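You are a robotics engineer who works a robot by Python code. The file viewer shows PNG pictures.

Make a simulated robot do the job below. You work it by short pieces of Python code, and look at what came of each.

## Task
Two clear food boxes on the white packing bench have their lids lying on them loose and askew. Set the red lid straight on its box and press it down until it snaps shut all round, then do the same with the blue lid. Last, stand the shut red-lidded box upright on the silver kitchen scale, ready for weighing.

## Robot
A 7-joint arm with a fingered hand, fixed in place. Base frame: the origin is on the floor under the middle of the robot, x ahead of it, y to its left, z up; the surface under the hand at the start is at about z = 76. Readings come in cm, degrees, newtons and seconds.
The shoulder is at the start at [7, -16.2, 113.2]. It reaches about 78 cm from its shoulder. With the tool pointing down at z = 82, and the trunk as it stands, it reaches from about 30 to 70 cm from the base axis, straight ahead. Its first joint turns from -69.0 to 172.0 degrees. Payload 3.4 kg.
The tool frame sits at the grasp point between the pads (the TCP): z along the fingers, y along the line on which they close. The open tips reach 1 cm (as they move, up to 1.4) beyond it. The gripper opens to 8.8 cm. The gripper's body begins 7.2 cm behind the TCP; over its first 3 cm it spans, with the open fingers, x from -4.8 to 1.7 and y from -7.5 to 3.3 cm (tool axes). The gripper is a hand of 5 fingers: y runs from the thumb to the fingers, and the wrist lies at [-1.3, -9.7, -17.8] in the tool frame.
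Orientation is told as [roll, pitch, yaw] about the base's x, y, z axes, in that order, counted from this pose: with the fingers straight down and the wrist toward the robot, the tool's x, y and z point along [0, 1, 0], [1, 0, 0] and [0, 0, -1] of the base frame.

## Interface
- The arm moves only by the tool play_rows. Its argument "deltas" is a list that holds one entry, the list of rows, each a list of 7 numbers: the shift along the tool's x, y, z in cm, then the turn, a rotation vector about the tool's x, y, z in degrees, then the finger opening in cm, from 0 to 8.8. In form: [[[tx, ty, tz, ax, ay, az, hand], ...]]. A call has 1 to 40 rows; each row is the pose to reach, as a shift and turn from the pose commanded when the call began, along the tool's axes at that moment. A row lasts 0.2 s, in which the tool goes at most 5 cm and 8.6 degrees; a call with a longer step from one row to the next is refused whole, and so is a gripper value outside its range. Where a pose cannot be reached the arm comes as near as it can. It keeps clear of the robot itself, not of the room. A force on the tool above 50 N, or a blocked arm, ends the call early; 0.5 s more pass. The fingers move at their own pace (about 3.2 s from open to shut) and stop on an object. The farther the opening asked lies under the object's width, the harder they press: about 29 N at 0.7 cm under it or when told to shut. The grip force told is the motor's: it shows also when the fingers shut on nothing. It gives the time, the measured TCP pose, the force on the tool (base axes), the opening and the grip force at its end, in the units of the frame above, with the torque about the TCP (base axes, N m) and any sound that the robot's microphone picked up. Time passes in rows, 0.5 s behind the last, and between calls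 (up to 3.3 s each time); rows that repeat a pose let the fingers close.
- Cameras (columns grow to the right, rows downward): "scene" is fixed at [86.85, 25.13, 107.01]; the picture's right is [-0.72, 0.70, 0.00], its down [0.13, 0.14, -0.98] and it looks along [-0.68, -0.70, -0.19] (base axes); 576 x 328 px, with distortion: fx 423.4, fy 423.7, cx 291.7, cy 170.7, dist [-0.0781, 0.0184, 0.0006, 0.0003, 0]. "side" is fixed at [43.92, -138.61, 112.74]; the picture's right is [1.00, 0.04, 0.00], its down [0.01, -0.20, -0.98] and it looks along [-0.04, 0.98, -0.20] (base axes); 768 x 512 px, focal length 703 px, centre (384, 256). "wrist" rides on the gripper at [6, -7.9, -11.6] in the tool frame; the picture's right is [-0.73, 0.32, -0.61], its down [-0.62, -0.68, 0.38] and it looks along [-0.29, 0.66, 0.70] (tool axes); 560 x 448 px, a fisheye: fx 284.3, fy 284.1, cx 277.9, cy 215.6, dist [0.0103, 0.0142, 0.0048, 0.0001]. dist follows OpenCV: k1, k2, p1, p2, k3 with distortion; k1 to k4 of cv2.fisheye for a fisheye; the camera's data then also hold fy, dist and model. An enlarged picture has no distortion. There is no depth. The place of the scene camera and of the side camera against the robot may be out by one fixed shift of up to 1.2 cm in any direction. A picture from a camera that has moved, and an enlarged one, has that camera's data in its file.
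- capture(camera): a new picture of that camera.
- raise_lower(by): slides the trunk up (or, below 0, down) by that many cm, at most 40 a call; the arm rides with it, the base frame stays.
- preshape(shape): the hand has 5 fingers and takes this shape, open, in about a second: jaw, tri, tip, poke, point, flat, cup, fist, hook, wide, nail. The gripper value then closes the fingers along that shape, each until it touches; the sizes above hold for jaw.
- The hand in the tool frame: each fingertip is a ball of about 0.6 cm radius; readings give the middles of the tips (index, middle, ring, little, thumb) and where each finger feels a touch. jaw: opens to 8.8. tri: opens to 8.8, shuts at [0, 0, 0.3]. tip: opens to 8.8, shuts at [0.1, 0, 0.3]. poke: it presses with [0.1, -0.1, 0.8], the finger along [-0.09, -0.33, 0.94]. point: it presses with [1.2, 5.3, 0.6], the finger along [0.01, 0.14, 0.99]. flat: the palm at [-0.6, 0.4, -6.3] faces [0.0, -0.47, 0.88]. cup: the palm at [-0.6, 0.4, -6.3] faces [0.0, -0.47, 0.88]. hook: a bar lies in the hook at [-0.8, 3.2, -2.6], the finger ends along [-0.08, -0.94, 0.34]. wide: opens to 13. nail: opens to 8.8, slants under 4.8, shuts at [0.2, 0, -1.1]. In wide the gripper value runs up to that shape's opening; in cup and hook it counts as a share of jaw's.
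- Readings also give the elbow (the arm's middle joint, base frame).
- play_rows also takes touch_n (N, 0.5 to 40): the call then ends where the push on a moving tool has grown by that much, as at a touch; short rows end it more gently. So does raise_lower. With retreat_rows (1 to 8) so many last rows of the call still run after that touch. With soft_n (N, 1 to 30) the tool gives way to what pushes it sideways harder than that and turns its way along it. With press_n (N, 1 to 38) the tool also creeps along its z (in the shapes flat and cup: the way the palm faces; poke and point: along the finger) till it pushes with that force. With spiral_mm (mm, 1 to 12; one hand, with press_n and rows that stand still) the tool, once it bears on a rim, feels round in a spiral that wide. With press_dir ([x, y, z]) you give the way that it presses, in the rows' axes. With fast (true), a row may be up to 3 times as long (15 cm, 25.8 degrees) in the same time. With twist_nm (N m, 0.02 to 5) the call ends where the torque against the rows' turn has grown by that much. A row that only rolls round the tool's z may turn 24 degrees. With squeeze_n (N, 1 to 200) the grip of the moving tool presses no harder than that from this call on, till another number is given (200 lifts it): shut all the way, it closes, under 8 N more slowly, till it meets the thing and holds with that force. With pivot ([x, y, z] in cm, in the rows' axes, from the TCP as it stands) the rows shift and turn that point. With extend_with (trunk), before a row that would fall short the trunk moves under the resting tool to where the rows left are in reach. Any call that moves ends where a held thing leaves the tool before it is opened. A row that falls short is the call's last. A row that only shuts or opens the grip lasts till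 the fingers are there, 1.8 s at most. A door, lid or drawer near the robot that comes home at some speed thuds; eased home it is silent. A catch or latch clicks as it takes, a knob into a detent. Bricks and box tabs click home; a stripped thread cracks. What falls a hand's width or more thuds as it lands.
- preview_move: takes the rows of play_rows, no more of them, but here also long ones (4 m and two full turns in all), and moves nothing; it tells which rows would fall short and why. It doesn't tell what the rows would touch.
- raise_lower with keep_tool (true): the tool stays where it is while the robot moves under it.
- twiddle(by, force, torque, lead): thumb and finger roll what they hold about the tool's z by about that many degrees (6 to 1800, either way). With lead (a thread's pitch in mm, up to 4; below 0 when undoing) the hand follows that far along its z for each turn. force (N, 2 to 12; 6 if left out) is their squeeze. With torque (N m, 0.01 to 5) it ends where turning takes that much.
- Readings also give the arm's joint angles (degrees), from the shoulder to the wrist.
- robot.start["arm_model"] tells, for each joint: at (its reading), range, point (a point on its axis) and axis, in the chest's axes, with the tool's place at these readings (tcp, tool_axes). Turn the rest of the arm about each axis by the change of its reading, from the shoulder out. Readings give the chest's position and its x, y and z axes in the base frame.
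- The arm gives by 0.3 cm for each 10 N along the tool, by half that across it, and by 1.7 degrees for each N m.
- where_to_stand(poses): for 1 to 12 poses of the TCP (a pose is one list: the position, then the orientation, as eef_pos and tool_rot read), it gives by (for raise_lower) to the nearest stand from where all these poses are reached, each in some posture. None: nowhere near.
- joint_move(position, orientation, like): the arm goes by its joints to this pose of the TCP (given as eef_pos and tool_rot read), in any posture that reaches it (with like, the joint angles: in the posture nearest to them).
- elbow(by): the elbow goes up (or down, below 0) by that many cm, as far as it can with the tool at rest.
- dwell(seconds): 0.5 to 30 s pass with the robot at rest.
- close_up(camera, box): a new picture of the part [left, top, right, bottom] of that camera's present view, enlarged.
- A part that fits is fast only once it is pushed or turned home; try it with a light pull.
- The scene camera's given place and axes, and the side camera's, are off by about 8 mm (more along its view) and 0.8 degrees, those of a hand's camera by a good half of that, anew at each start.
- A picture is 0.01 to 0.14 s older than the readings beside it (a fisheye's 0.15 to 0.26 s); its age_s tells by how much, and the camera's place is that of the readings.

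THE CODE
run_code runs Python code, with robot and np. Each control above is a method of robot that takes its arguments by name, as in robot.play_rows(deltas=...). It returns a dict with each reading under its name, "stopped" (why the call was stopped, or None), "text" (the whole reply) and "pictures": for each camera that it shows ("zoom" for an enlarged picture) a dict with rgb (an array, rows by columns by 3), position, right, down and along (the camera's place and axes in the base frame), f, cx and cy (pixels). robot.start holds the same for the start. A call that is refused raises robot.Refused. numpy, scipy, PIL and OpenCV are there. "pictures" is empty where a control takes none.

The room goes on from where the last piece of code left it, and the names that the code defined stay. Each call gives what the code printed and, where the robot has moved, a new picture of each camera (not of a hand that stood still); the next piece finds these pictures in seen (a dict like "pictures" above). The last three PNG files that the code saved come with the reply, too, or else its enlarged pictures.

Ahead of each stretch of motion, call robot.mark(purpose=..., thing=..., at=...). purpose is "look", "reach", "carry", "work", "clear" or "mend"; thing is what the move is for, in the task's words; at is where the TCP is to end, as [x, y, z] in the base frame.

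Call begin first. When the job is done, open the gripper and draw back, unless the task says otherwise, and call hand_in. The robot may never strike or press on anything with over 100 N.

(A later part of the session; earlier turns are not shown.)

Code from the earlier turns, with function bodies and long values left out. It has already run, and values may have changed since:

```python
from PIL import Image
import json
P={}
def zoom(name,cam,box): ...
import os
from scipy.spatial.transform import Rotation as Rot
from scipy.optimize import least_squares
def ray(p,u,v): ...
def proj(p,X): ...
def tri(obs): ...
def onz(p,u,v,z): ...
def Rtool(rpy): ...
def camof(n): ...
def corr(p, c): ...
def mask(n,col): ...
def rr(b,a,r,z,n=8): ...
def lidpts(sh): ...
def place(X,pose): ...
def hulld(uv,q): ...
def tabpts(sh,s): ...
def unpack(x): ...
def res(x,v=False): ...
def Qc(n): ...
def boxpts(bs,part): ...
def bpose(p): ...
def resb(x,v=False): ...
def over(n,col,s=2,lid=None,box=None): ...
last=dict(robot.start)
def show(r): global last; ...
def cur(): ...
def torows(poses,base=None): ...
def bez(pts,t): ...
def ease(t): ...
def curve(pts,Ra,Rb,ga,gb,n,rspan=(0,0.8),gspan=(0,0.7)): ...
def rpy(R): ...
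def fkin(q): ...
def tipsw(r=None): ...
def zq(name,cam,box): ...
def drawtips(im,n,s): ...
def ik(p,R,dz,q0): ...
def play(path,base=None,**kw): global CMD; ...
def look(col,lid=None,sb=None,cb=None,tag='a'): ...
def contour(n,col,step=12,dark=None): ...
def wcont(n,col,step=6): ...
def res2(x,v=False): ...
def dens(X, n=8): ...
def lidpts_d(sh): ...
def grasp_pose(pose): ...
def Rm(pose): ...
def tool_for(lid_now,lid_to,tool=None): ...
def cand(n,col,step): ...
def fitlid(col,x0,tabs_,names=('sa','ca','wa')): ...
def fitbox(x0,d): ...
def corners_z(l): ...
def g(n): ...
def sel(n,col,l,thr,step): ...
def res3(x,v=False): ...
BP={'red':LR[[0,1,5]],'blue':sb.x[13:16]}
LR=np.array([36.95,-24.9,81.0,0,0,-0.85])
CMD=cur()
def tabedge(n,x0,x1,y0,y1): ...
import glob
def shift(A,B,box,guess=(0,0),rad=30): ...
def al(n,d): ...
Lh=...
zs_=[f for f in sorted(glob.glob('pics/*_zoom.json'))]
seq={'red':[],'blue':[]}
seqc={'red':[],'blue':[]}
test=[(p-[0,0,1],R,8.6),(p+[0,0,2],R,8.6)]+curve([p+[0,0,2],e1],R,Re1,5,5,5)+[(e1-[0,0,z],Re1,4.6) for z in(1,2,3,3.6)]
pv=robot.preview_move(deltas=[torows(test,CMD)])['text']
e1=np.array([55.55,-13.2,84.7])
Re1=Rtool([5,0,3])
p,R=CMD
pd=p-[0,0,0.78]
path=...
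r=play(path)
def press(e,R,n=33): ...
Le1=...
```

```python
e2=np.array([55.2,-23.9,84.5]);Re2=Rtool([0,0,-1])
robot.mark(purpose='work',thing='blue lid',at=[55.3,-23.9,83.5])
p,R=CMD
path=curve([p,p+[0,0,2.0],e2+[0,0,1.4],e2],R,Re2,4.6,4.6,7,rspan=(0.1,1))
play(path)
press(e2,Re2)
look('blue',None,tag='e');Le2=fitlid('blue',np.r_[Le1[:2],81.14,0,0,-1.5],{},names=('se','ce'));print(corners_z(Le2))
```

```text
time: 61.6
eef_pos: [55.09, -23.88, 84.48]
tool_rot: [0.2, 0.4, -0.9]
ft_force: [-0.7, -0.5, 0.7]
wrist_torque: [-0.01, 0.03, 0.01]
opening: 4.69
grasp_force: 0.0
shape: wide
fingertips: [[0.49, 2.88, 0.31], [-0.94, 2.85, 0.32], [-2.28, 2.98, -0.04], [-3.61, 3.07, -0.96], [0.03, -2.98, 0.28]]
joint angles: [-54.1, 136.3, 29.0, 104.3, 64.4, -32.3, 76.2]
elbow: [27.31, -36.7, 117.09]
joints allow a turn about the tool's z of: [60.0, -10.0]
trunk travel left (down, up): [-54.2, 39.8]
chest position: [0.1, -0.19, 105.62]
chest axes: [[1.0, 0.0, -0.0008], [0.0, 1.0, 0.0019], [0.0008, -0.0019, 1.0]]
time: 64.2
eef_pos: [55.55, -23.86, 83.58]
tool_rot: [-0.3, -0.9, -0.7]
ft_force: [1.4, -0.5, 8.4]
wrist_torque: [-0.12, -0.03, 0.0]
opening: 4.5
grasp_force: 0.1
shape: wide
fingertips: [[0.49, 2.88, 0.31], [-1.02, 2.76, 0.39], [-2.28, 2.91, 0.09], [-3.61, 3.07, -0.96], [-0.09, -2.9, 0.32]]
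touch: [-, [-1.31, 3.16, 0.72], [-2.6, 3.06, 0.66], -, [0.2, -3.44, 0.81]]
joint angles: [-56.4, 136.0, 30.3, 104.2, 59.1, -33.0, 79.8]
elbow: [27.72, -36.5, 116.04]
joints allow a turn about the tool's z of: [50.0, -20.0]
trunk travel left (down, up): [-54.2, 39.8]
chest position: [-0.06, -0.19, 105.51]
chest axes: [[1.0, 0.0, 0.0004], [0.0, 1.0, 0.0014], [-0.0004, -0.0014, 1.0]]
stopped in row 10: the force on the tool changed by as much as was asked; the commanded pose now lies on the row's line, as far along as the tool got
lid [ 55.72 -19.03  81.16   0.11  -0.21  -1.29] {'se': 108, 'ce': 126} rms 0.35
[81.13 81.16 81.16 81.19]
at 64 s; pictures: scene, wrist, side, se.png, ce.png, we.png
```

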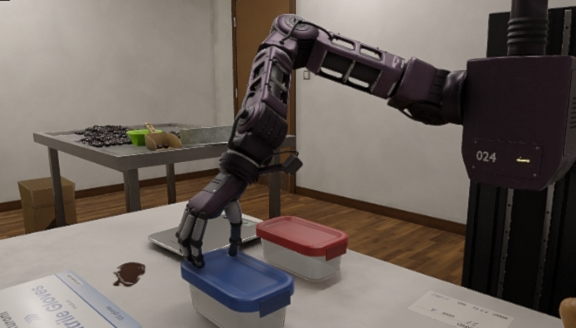

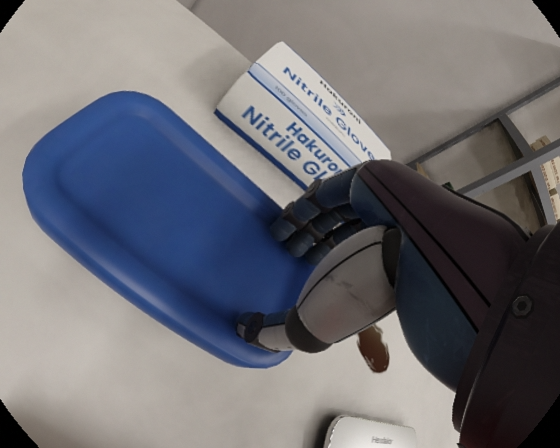

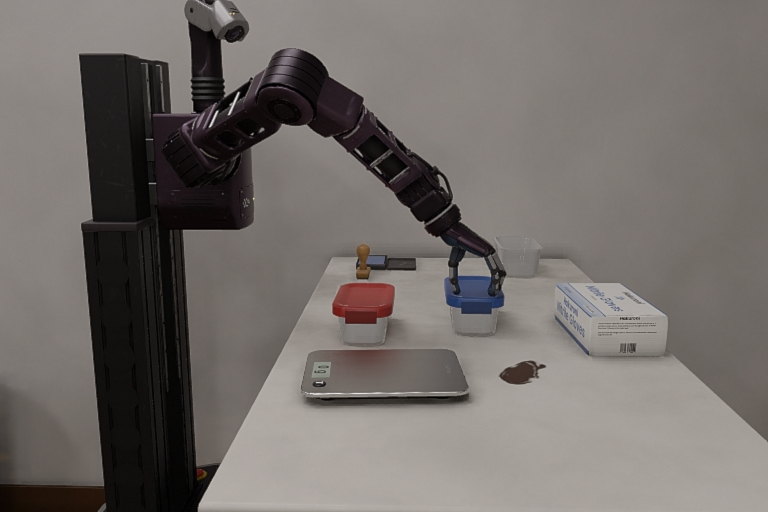

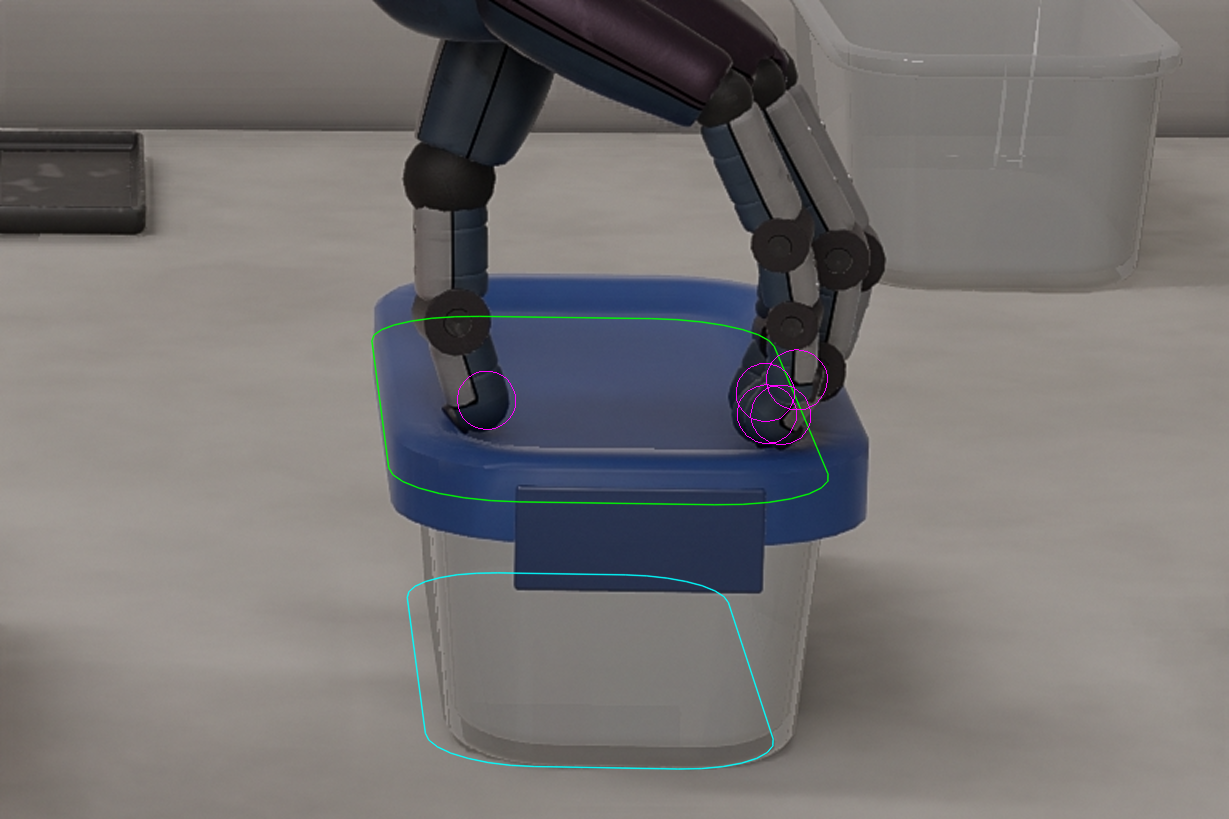

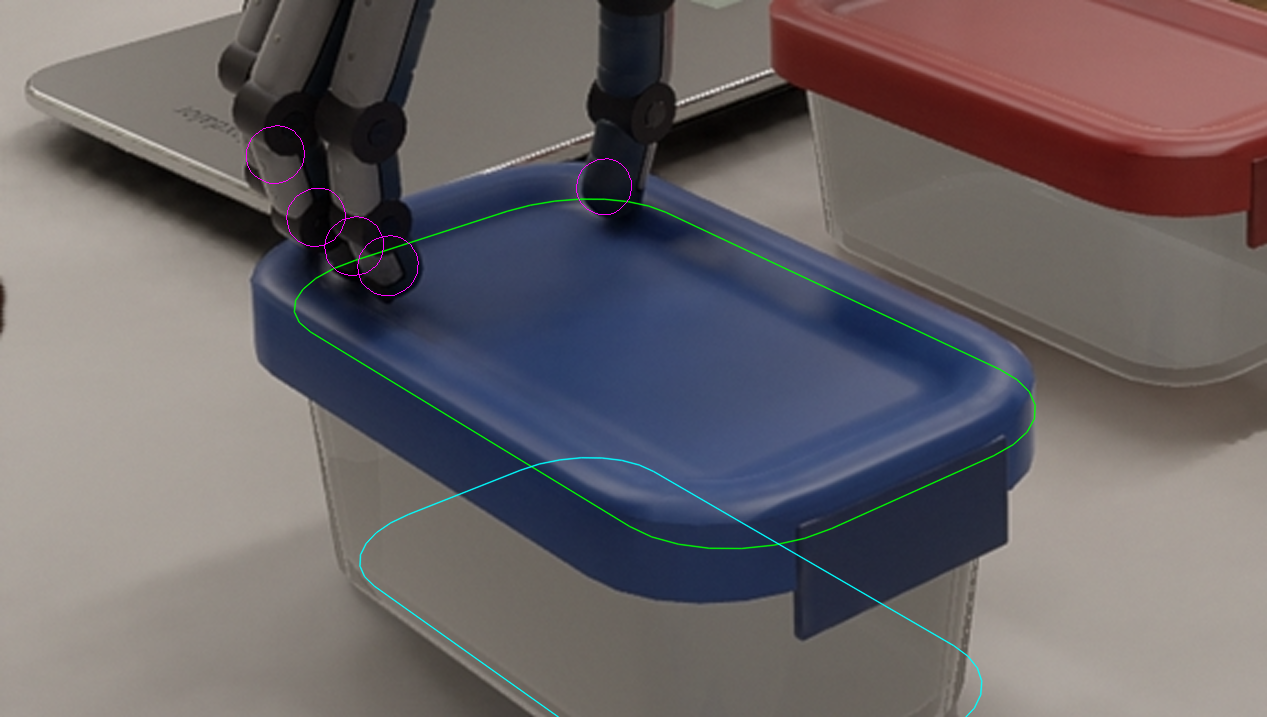

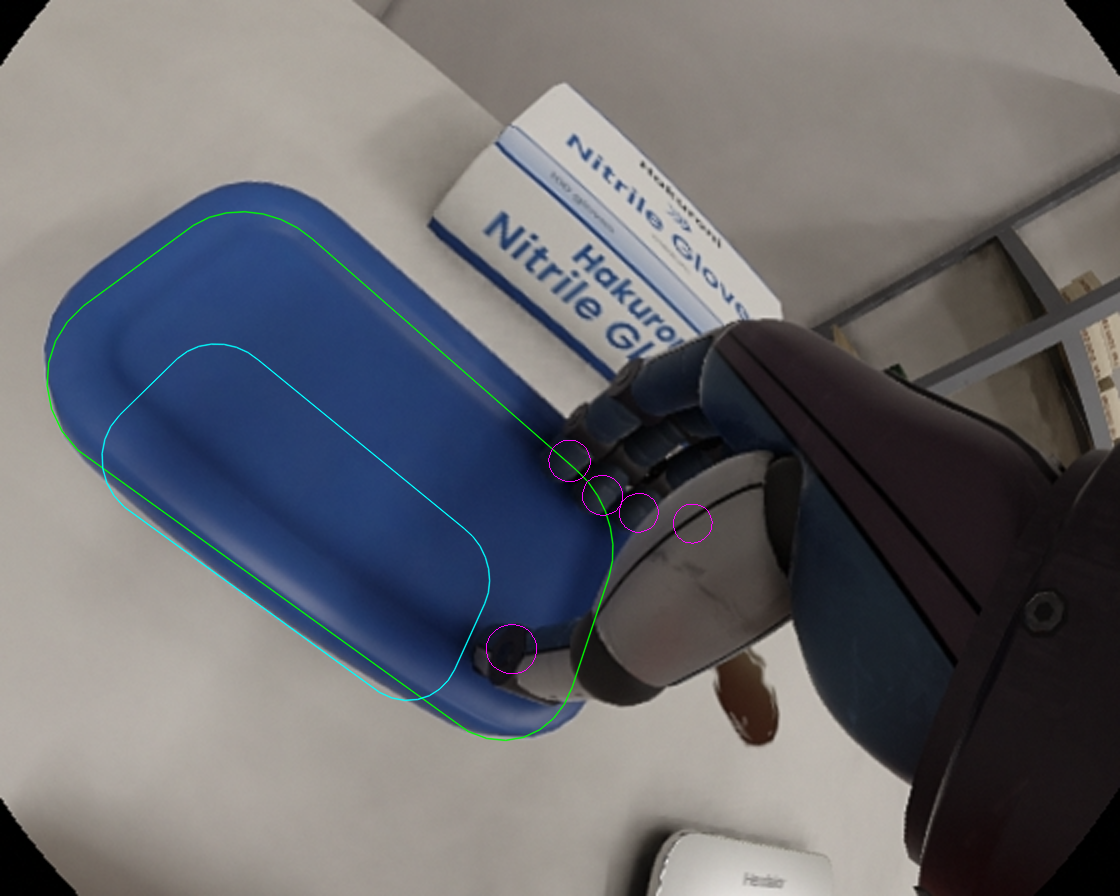

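```python
zt=77.76
E={'s_scale2':[(120,163),(360,160),(600,158),(42,235),(30,300),(688,230),(715,298),(120,343),(360,341),(640,338)],'w_scale':[(200,188),(260,92),(200,396),(300,430),(400,68),(420,325),(395,405)]}
X=np.array([onz(Qc(n),u,v,zt)[:2] for n,l in E.items() for u,v in l])
fs=least_squares(lambda x:hulld(place(rr(x[3],x[4],2,0),[x[0],x[1],0,0,0,x[2]])[:,:2],X),[41,-47,4,11,8.3],loss='soft_l1',f_scale=0.1);SC=fs.x;print(SC,fs.fun)
gq=np.array([LR[0]+0.05,LR[1]+0.35,81.6]);Rq=Rtool([0,0,-0.8])
robot.mark(purpose='reach',thing='red-lidded box',at=gq.round(1).tolist())
show(robot.raise_lower(by=9));CMD=cur()
p,R=CMD
path=curve([p,[44,-24.4,89],gq+[-0.3,0,6],gq+[0,0,5.5],gq+[0,0,4],gq],R,Rq,6,11.5,18,gspan=(0,0.4))
for q,_,o in path[8:]: print(q,o)
pv=robot.preview_move(deltas=[torows(path,CMD)])['text'];print(pv)
```

```text
[ 40.92 -47.1    3.59  10.87   8.43] [-0.21 -0.08 -0.05  0.07 -0.03  0.02  0.06  0.09  0.1   0.07  0.59  0.58 -0.01 -0.02 -0.11 -0.36 -0.29]
time: 65.8
eef_pos: [55.57, -23.83, 92.07]
tool_rot: [-0.3, -0.7, -0.9]
ft_force: [0.1, -0.7, -0.7]
wrist_torque: [-0.01, 0.01, 0.03]
opening: 4.64
grasp_force: 0.1
shape: wide
fingertips: [[0.54, 2.74, 0.3], [-0.96, 2.95, 0.44], [-2.34, 2.91, 0.01], [-3.61, 3.07, -0.96], [0.1, -3.06, 0.26]]
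joint angles: [-56.9, 136.0, 30.3, 104.2, 58.6, -32.9, 80.3]
elbow: [27.77, -36.82, 125.12]
trunk travel left (down, up): [-63.2, 30.8]
chest position: [0.12, -0.33, 114.51]
chest axes: [[1.0, 0.0, -0.001], [0.0, 1.0, 0.002], [0.001, -0.002, 1.0]]
[ 43.96 -24.32  89.1 ] 11.5
[ 41.96 -24.4   88.55] 11.5
[ 40.03 -24.46  87.94] 11.5
[ 38.32 -24.51  87.14] 11.5
[ 37.23 -24.54  85.86] 11.5
[ 37.02 -24.55  84.41] 11.5
[ 37.   -24.55  83.21] 11.5
[ 37.   -24.55  82.32] 11.5
[ 37.   -24.55  81.78] 11.5
[ 37.   -24.55  81.6 ] 11.5
every row is in reach
fingertips at the last pose, as now bent (base frame): [[39.6, -24.1, 81.5], [39.8, -25.6, 81.4], [39.7, -26.9, 81.8], [39.9, -28.2, 82.8], [33.8, -24.4, 81.5]]
at 66 s; pictures: scene, wrist, side
```

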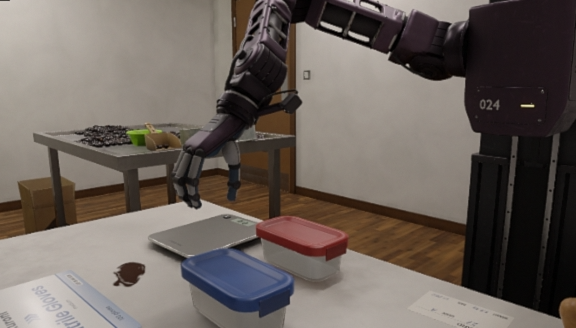

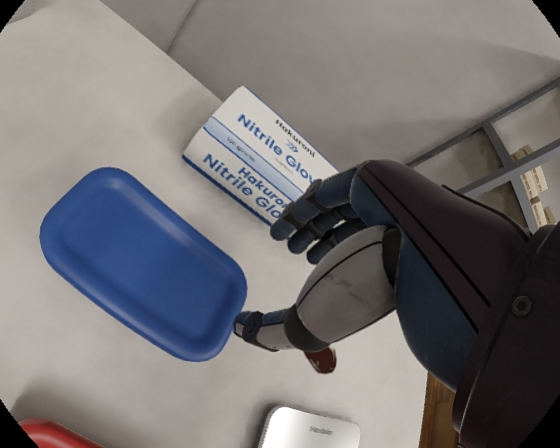

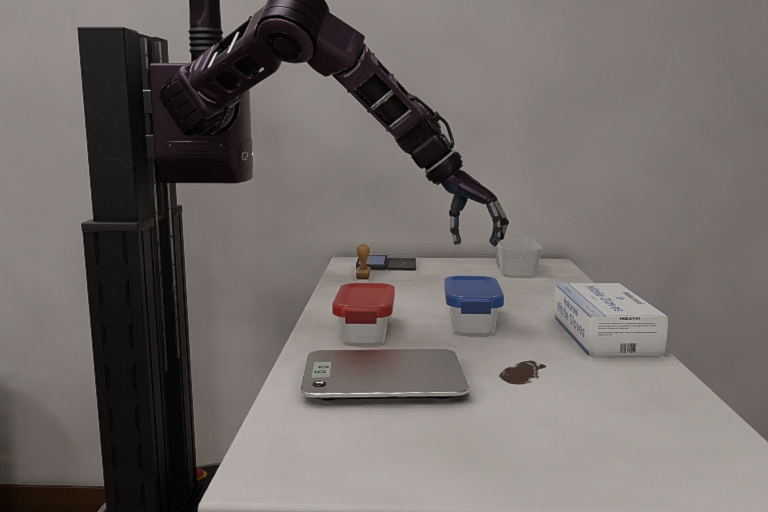

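```python
robot.mark(purpose='reach',thing='red-lidded box',at=gq.round(1).tolist())
path=[(q,R_,11.5) for q,R_,o in path]
r=play(path)
if not r['stopped'] and 'touch:' not in r['text'] and np.linalg.norm(np.array(r['eef_pos'])-gq)<0.6:
    e=gq-np.array(r['eef_pos']);e[2]=min(e[2],0.1)
    play([(gq+e,Rq,10.7),(gq+e,Rq,8.6)],squeeze_n=12)
BP['red']=LR[[0,1,5]]
look('red',LR)
```

```text
time: 69.8
eef_pos: [36.94, -24.58, 81.75]
tool_rot: [0.2, 0.1, -0.9]
ft_force: [-0.6, 0.6, -0.1]
wrist_torque: [0.01, 0.0, 0.03]
opening: 11.41
grasp_force: 0.2
shape: wide
fingertips: [[0.47, 6.26, -0.59], [-0.99, 6.32, -0.47], [-2.28, 6.39, -0.79], [-3.59, 5.85, -2.38], [0.03, -6.36, -0.6]]
joint angles: [-65.2, 117.7, 15.6, 136.4, 6.4, -52.5, 113.5]
elbow: [21.85, -43.39, 118.62]
joints allow a turn about the tool's z of: [30.0, -140.0]
trunk travel left (down, up): [-63.2, 30.8]
chest position: [0.08, -0.2, 114.79]
chest axes: [[1.0, 0.0, -0.0003], [0.0, 1.0, 0.002], [0.0003, -0.002, 1.0]]
time: 71.0
eef_pos: [36.74, -24.57, 81.9]
tool_rot: [0.3, -0.2, -0.8]
ft_force: [-0.3, -0.8, 4.8]
wrist_torque: [0.05, -0.08, 0.01]
opening: 9.11
grasp_force: 5.3
shape: wide
fingertips: [[0.48, 5.57, -0.05], [-0.9, 5.28, 0.25], [-2.28, 5.3, -0.23], [-3.65, 4.6, -1.52], [0.01, -5.66, -0.06]]
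touch: [[0.65, 4.92, -0.98], [-0.9, 4.85, 0.23], [-2.25, 4.82, -0.41], -, [0.11, -4.83, -0.89]]
joint angles: [-65.6, 117.7, 16.1, 136.5, 6.1, -53.0, 113.7]
elbow: [21.88, -42.9, 118.12]
joints allow a turn about the tool's z of: [30.0, -130.0]
trunk travel left (down, up): [-63.2, 30.8]
chest position: [-0.11, -0.2, 114.58]
chest axes: [[1.0, 0.0, 0.0002], [0.0, 1.0, 0.0019], [-0.0002, -0.0019, 1.0]]
at 71 s; pictures: scene, wrist, side, sa.png, ca.png, wa.png
```

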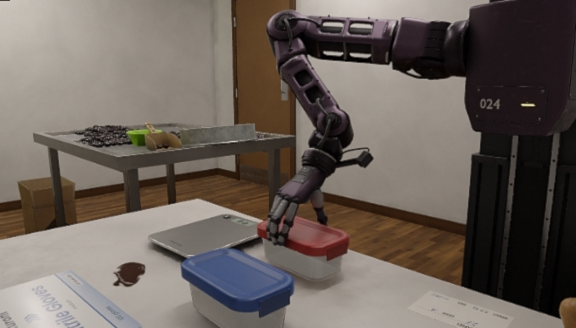

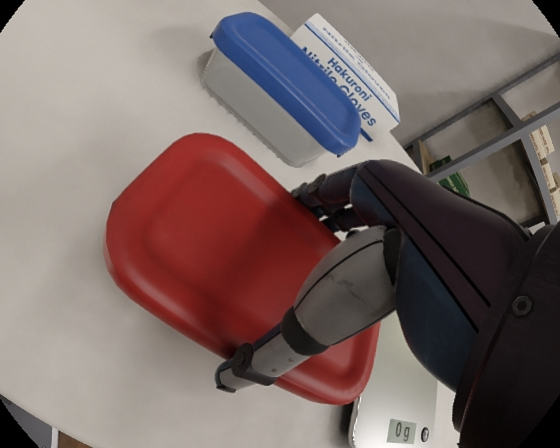

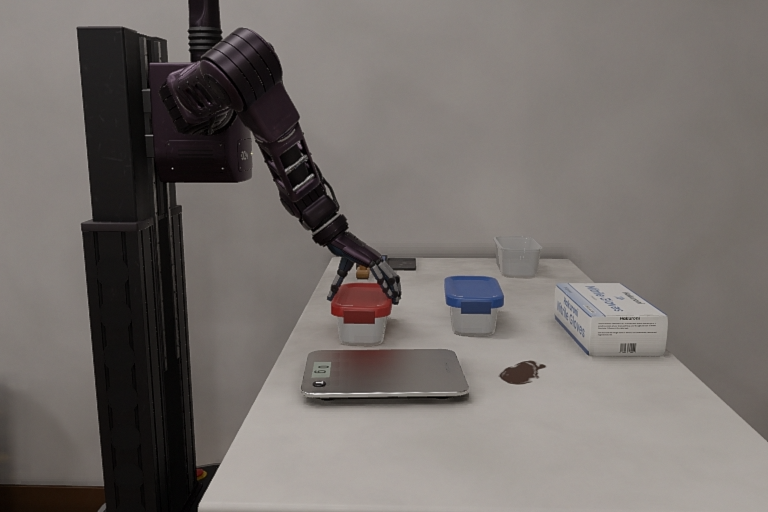

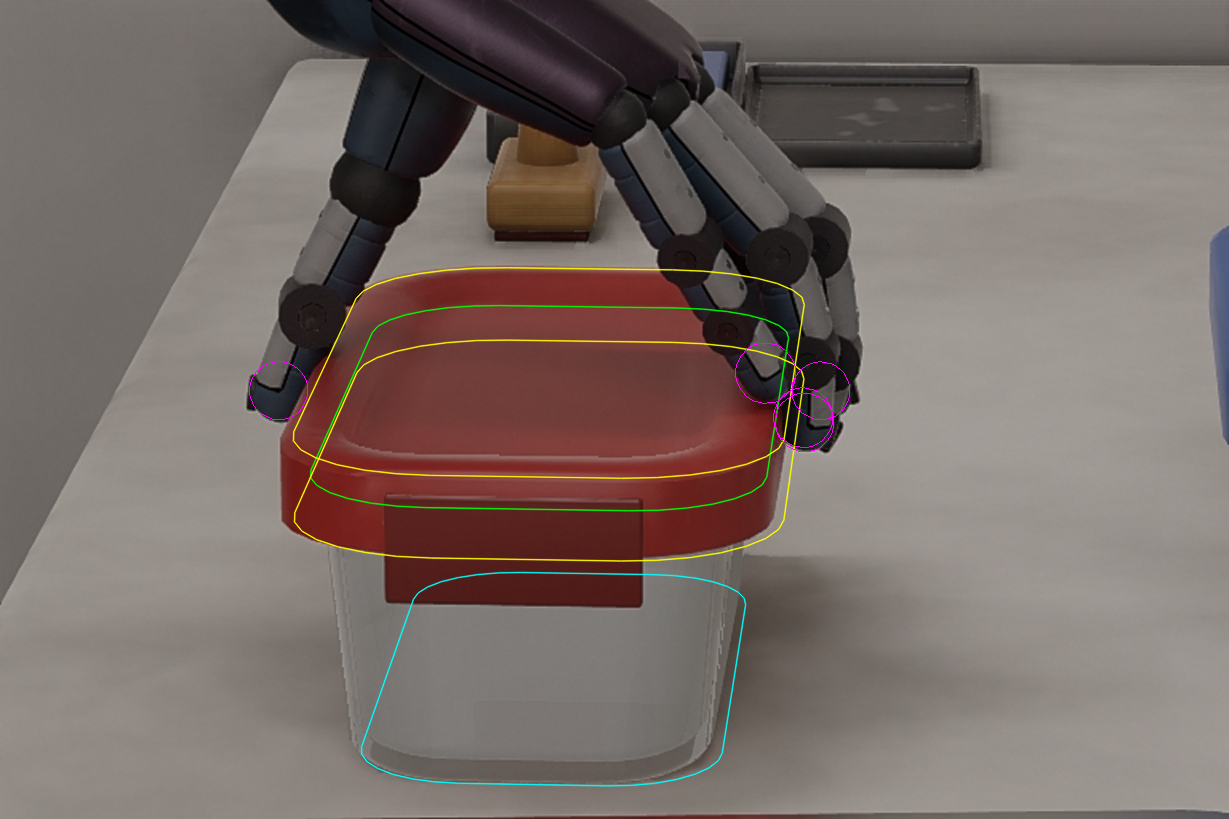

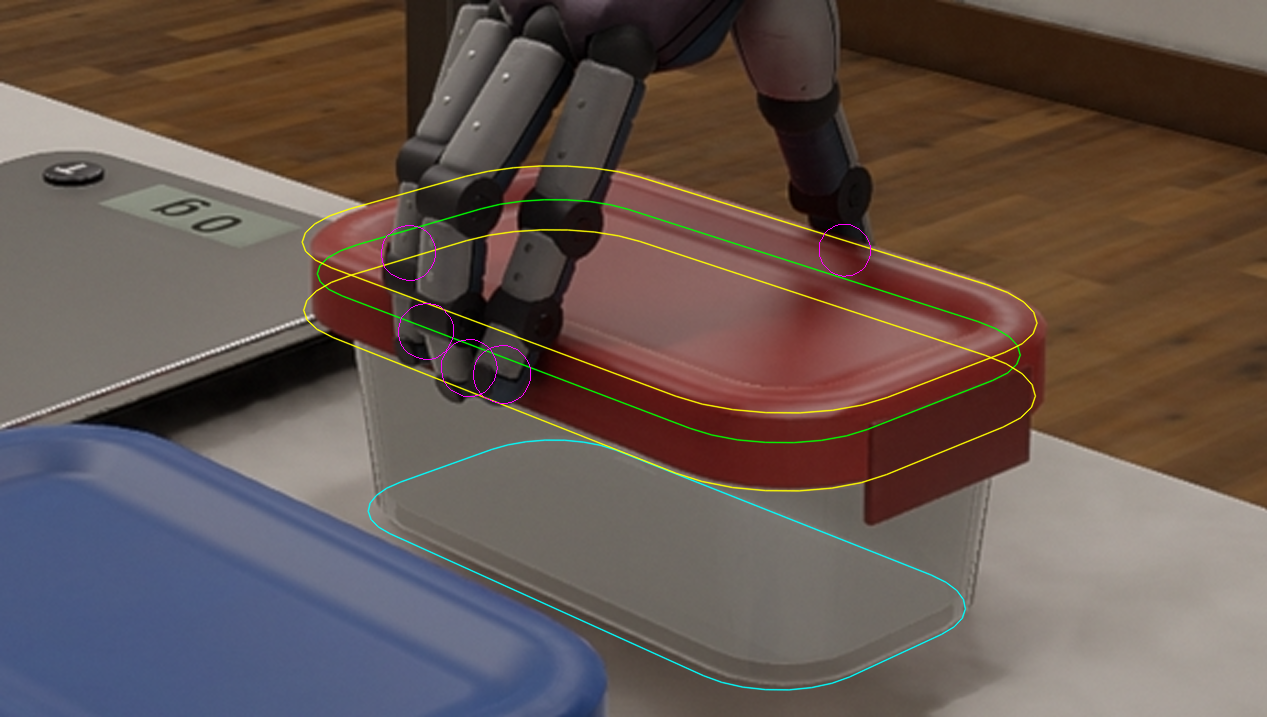

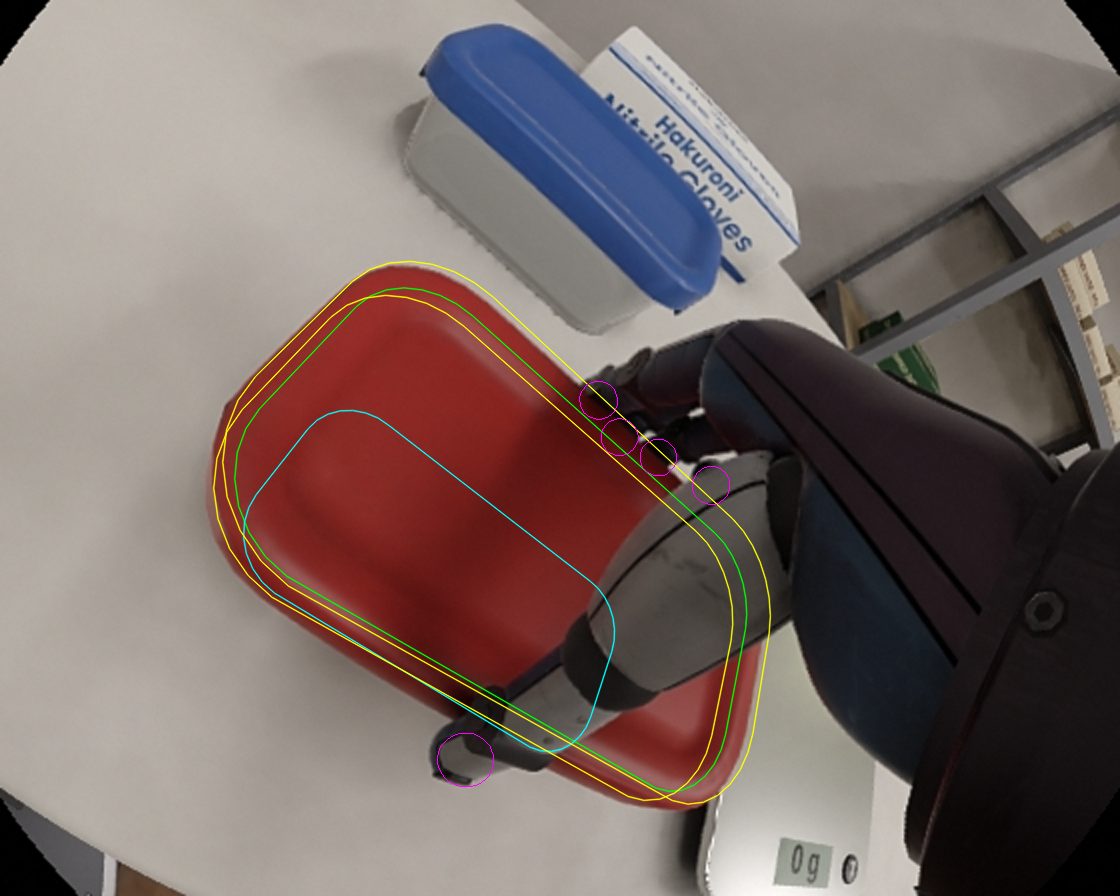

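```python
robot.mark(purpose='carry',thing='red-lidded box',at=[42.3,-46.7,83.6])
p,R=CMD
play([(p+[0,0,z],R,8.3) for z in(0.1,0.3,0.7,1.2,1.6)])
look('red',LR+[-.2,0,1.3,0,0,0])
Lh=fitlid('red',LR+[-.15,0,1.25,0,0,0],{},names=('sa','ca','wa'))
```

```text
time: 72.6
eef_pos: [36.83, -24.61, 83.23]
tool_rot: [0.2, 0.1, -0.8]
ft_force: [0.2, -1.0, 0.2]
wrist_torque: [0.02, -0.01, -0.02]
opening: 9.07
grasp_force: 11.5
shape: wide
fingertips: [[0.48, 5.57, -0.05], [-0.9, 5.43, 0.12], [-2.21, 5.4, -0.19], [-3.65, 4.6, -1.52], [0.07, -5.52, -0.12]]
touch: [[0.58, 4.81, -0.67], [-0.89, 4.93, 0.22], [-2.27, 4.91, -0.37], -, [0.16, -4.82, -0.58]]
joint angles: [-60.9, 117.1, 14.0, 138.2, 9.2, -52.5, 111.5]
elbow: [21.19, -43.21, 119.59]
joints allow a turn about the tool's z of: [50.0, -150.0]
trunk travel left (down, up): [-63.2, 30.8]
chest position: [0.03, -0.26, 114.71]
chest axes: [[1.0, 0.0, -0.0004], [0.0, 1.0, 0.0021], [0.0004, -0.0021, 1.0]]
lid [ 36.65 -25.06  82.14  -2.42  -1.17   0.88] {'sa': 98, 'ca': 33, 'wa': 38} rms 0.52
at 73 s; pictures: scene, wrist, side, sa.png, ca.png, wa.png
```

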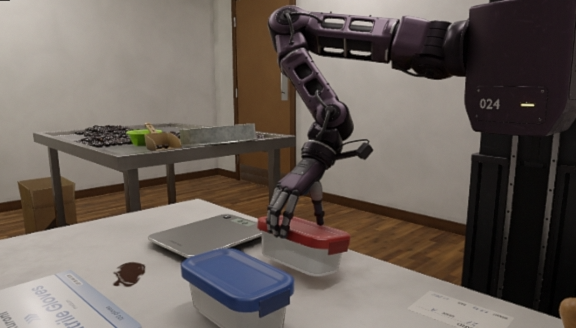

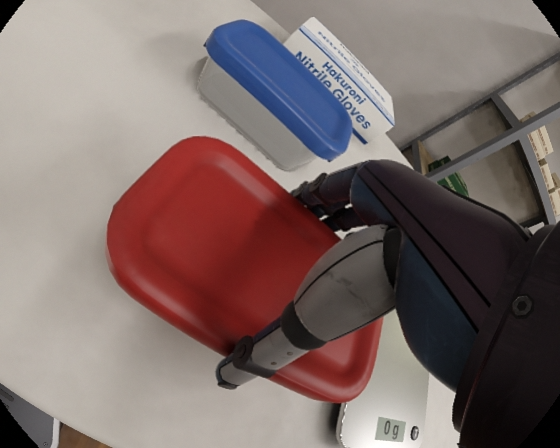

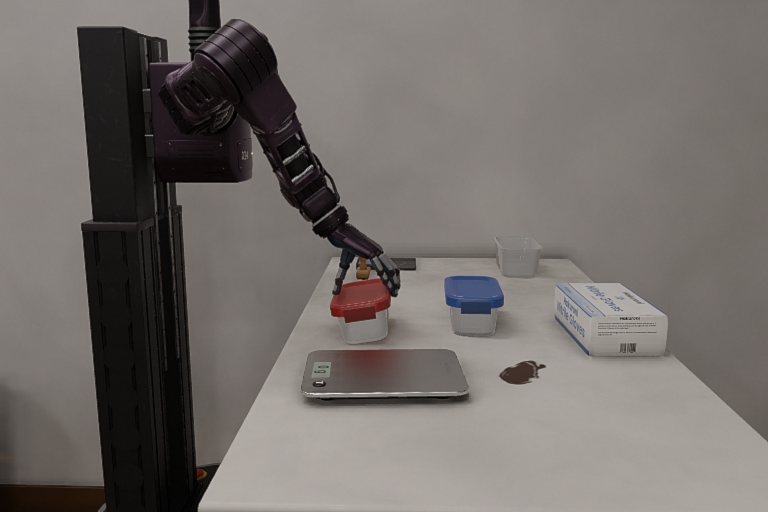

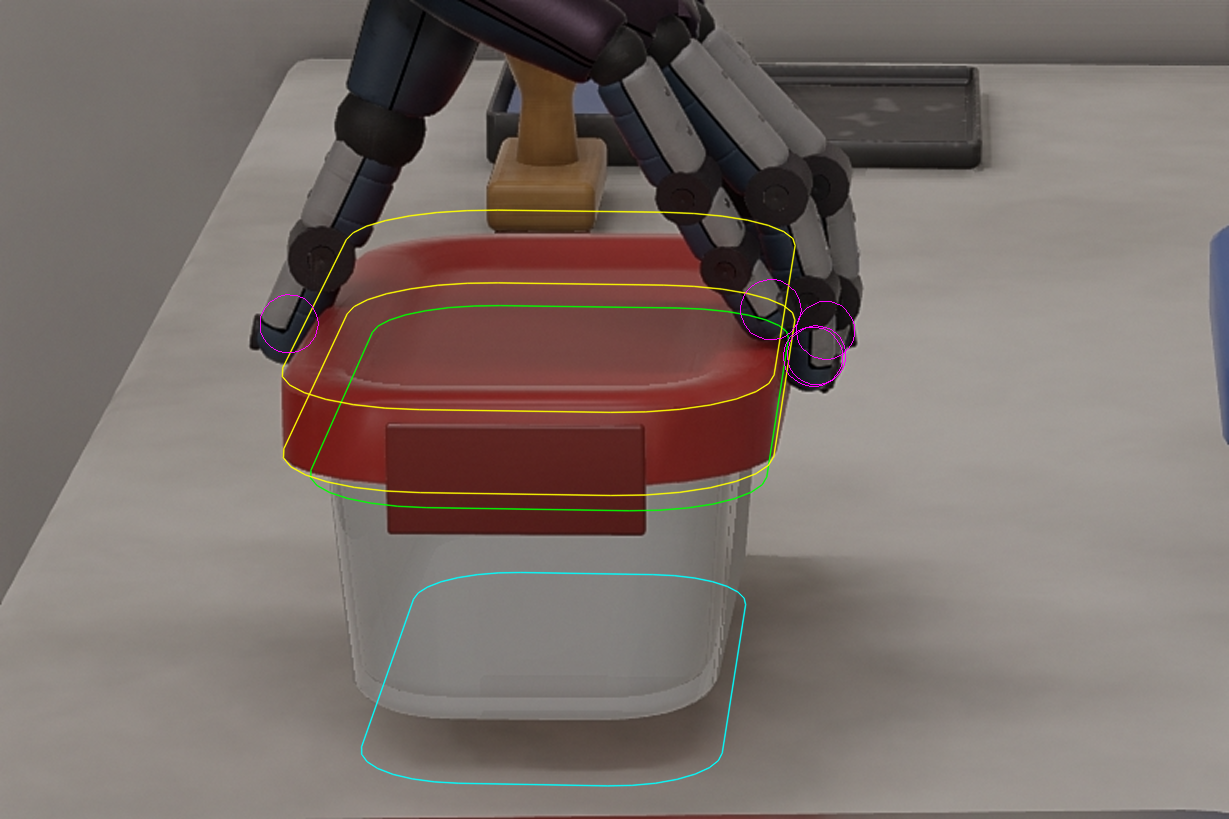

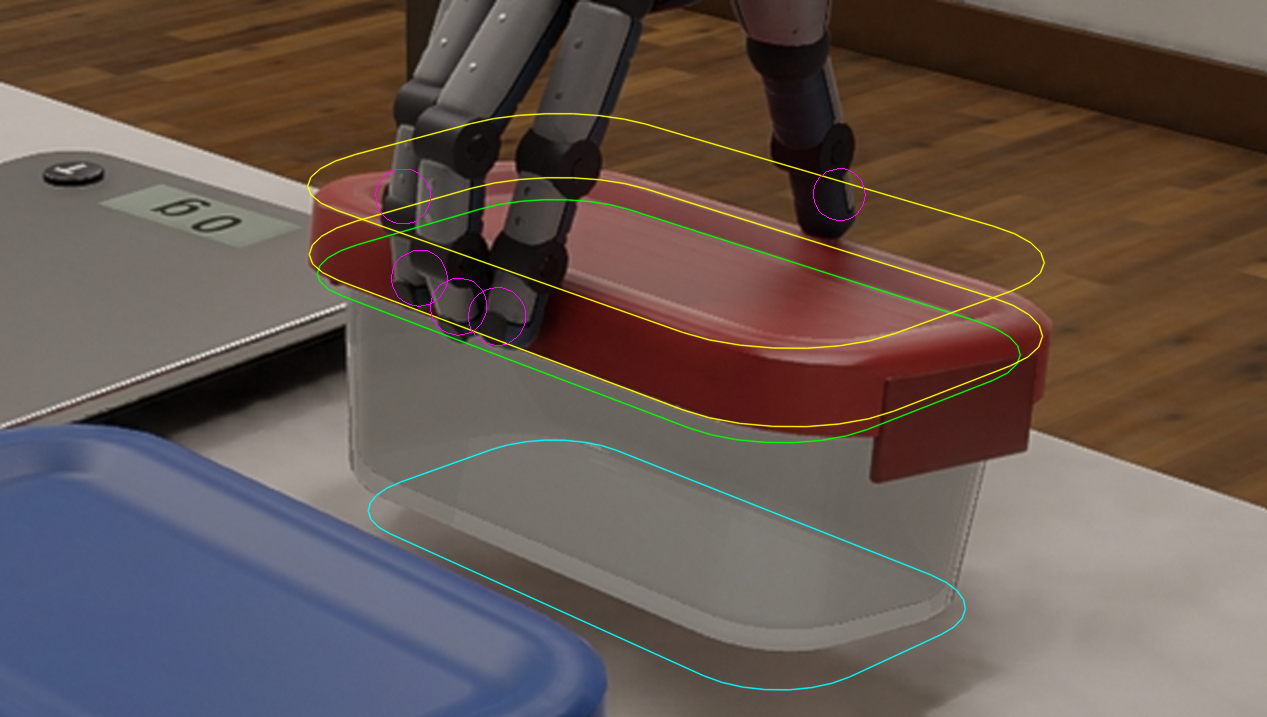

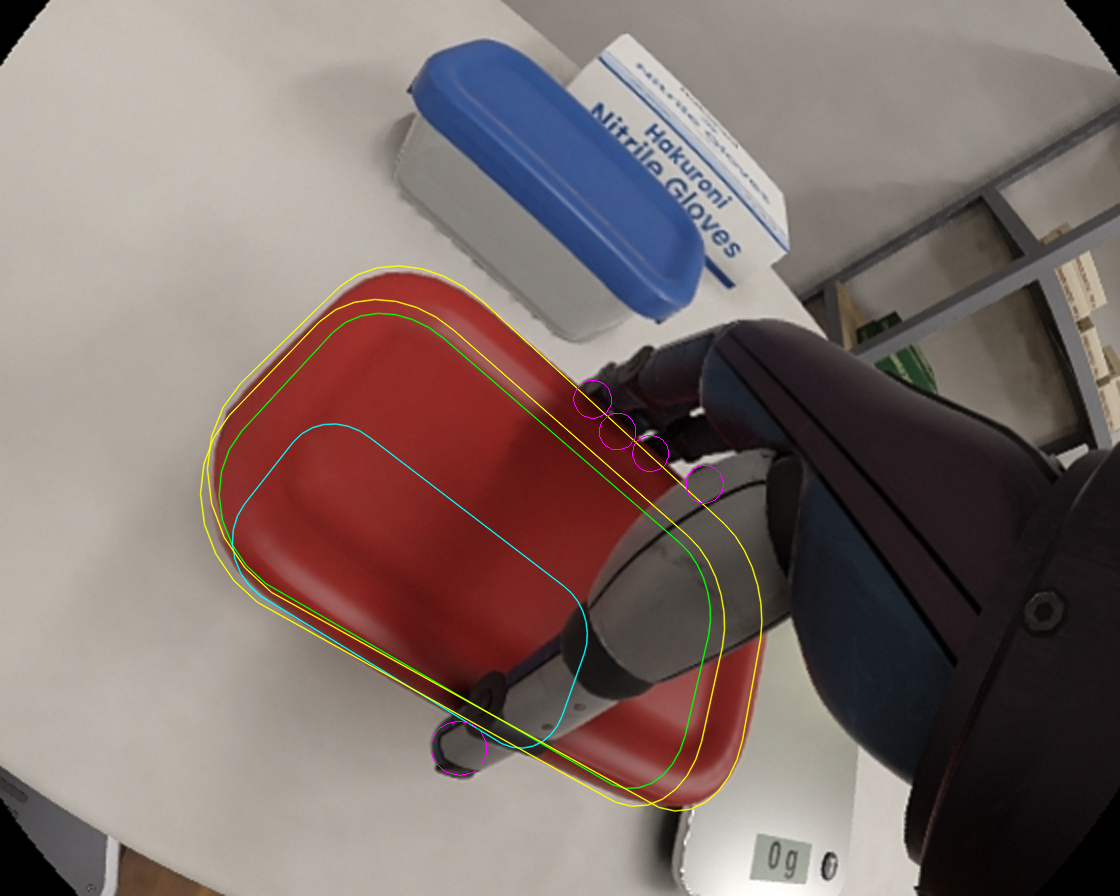

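```python
look('red',None)
```

```text
at 73 s; pictures: sa.png, ca.png, wa.png
```

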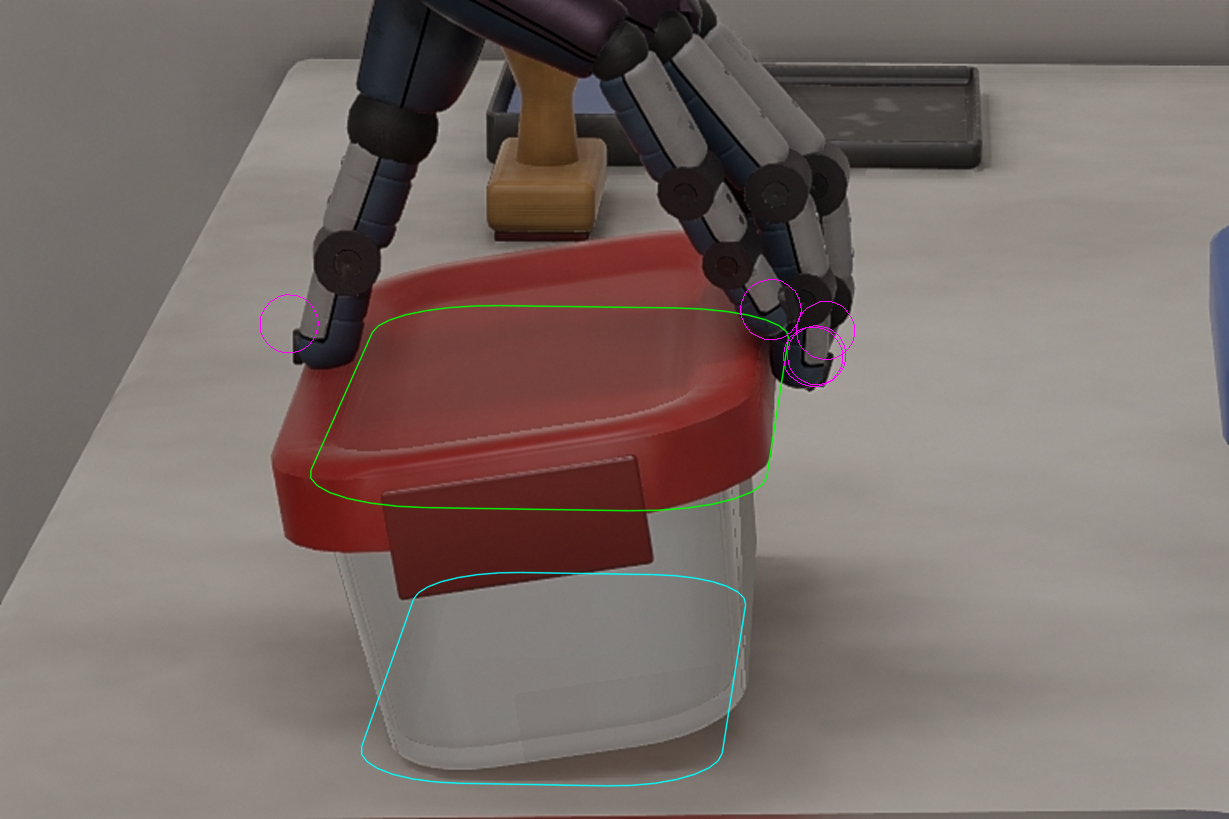

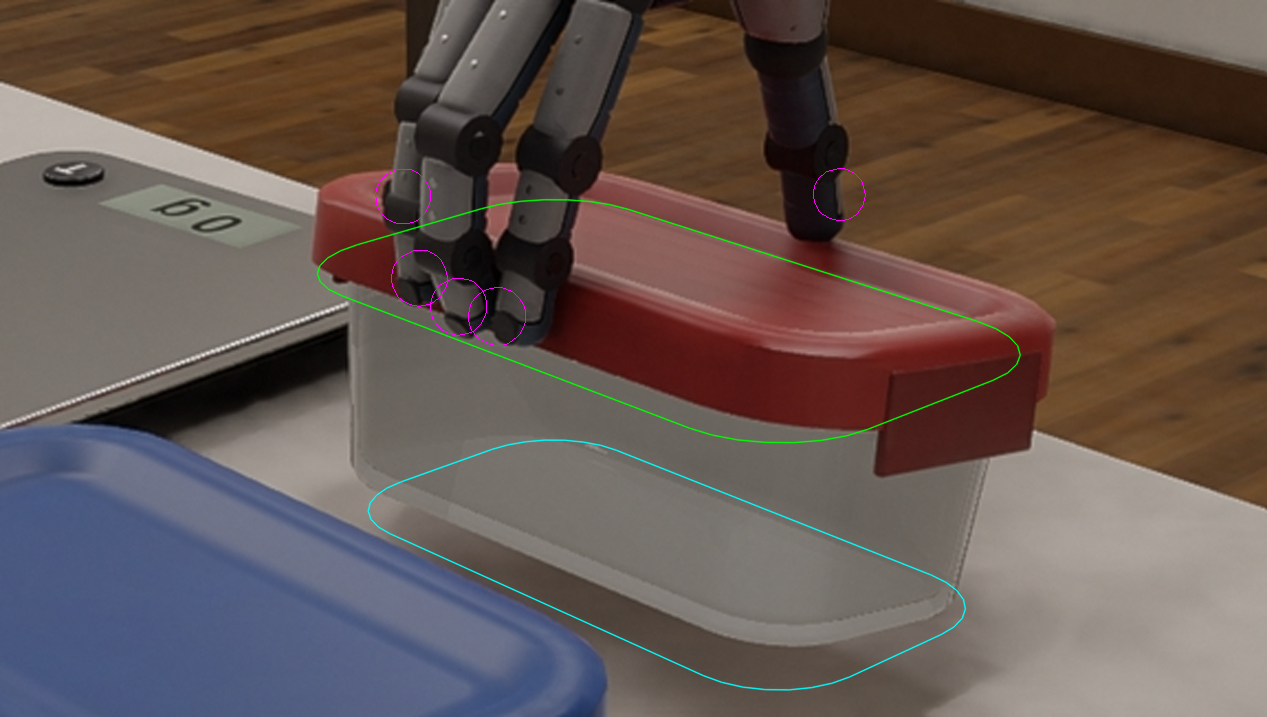

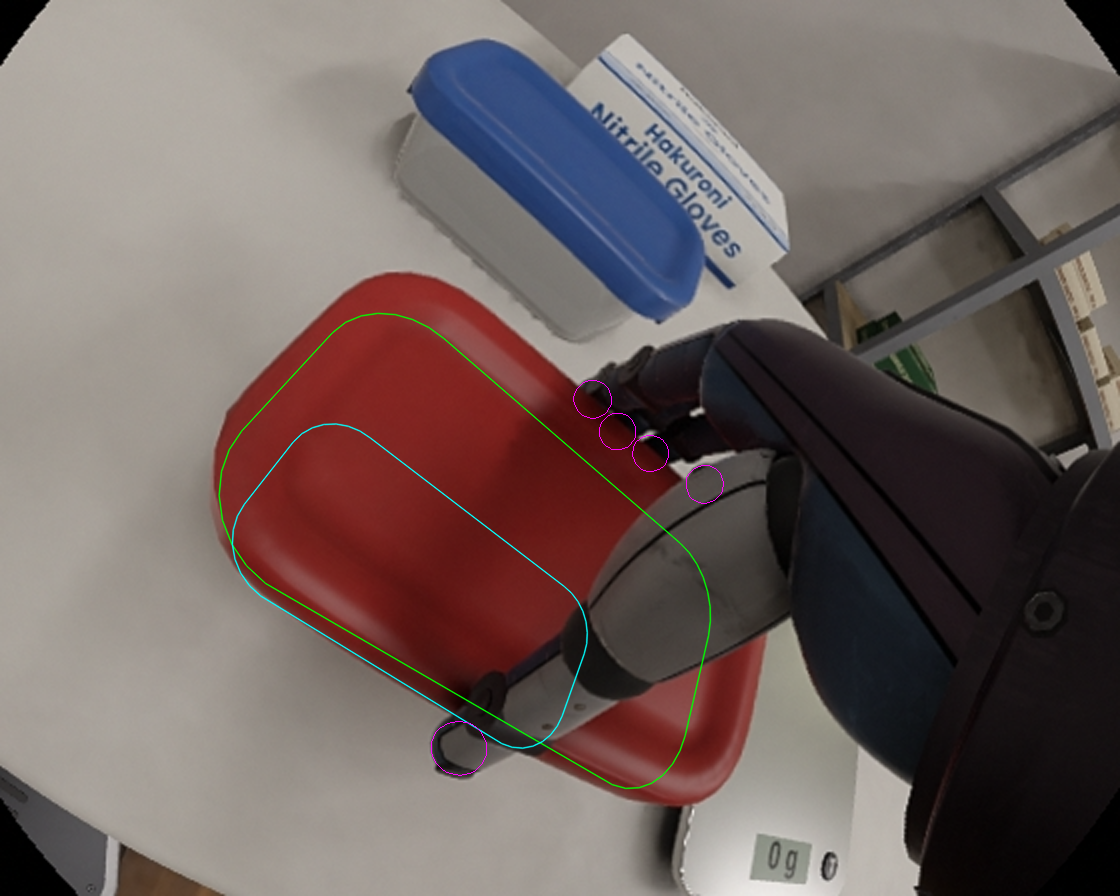

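```python
robot.mark(purpose='mend',thing='red-lidded box',at=[36.9,-24.6,82.6])
p,R=CMD;pv_=np.array([32.2,-24.6,82.8])
def about(a):
    D=Rot.from_euler('y',a,degrees=True).as_matrix();return pv_+D@(p-pv_)+[0.06*a,0,0.015*a],D@R
path=[(*about(a),8.3) for a in(1.5,3.5,5.5,7)]+[(*about(7),11.6)]
play(path,squeeze_n=9)
look('red',None)
L2=fitlid('red',LR+[0.2,0,0,0,0,0],{},names=('sa','ca'))
```

```text
time: 74.5
eef_pos: [37.26, -24.55, 82.66]
tool_rot: [0.1, 7.2, -0.8]
ft_force: [-0.2, -0.9, -0.2]
wrist_torque: [0.0, 0.0, 0.02]
opening: 11.57
grasp_force: 0.0
shape: wide
fingertips: [[0.55, 6.24, -0.67], [-0.89, 6.27, -0.52], [-2.33, 6.46, -0.78], [-3.56, 6.0, -2.37], [-0.12, -6.42, -0.61]]
joint angles: [-58.8, 123.6, 13.3, 134.0, 20.7, -45.5, 109.5]
elbow: [23.12, -41.37, 121.31]
joints allow a turn about the tool's z of: [50.0, -120.0]
trunk travel left (down, up): [-63.2, 30.8]
chest position: [0.03, -0.25, 114.71]
chest axes: [[1.0, 0.0, -0.0004], [0.0, 1.0, 0.0021], [0.0004, -0.0021, 1.0]]
lid [ 34.61 -24.5   80.86   0.3   -1.43   1.79] {'sa': 119, 'ca': 89} rms 0.44
at 75 s; pictures: scene, wrist, side, sa.png, ca.png, wa.png
```

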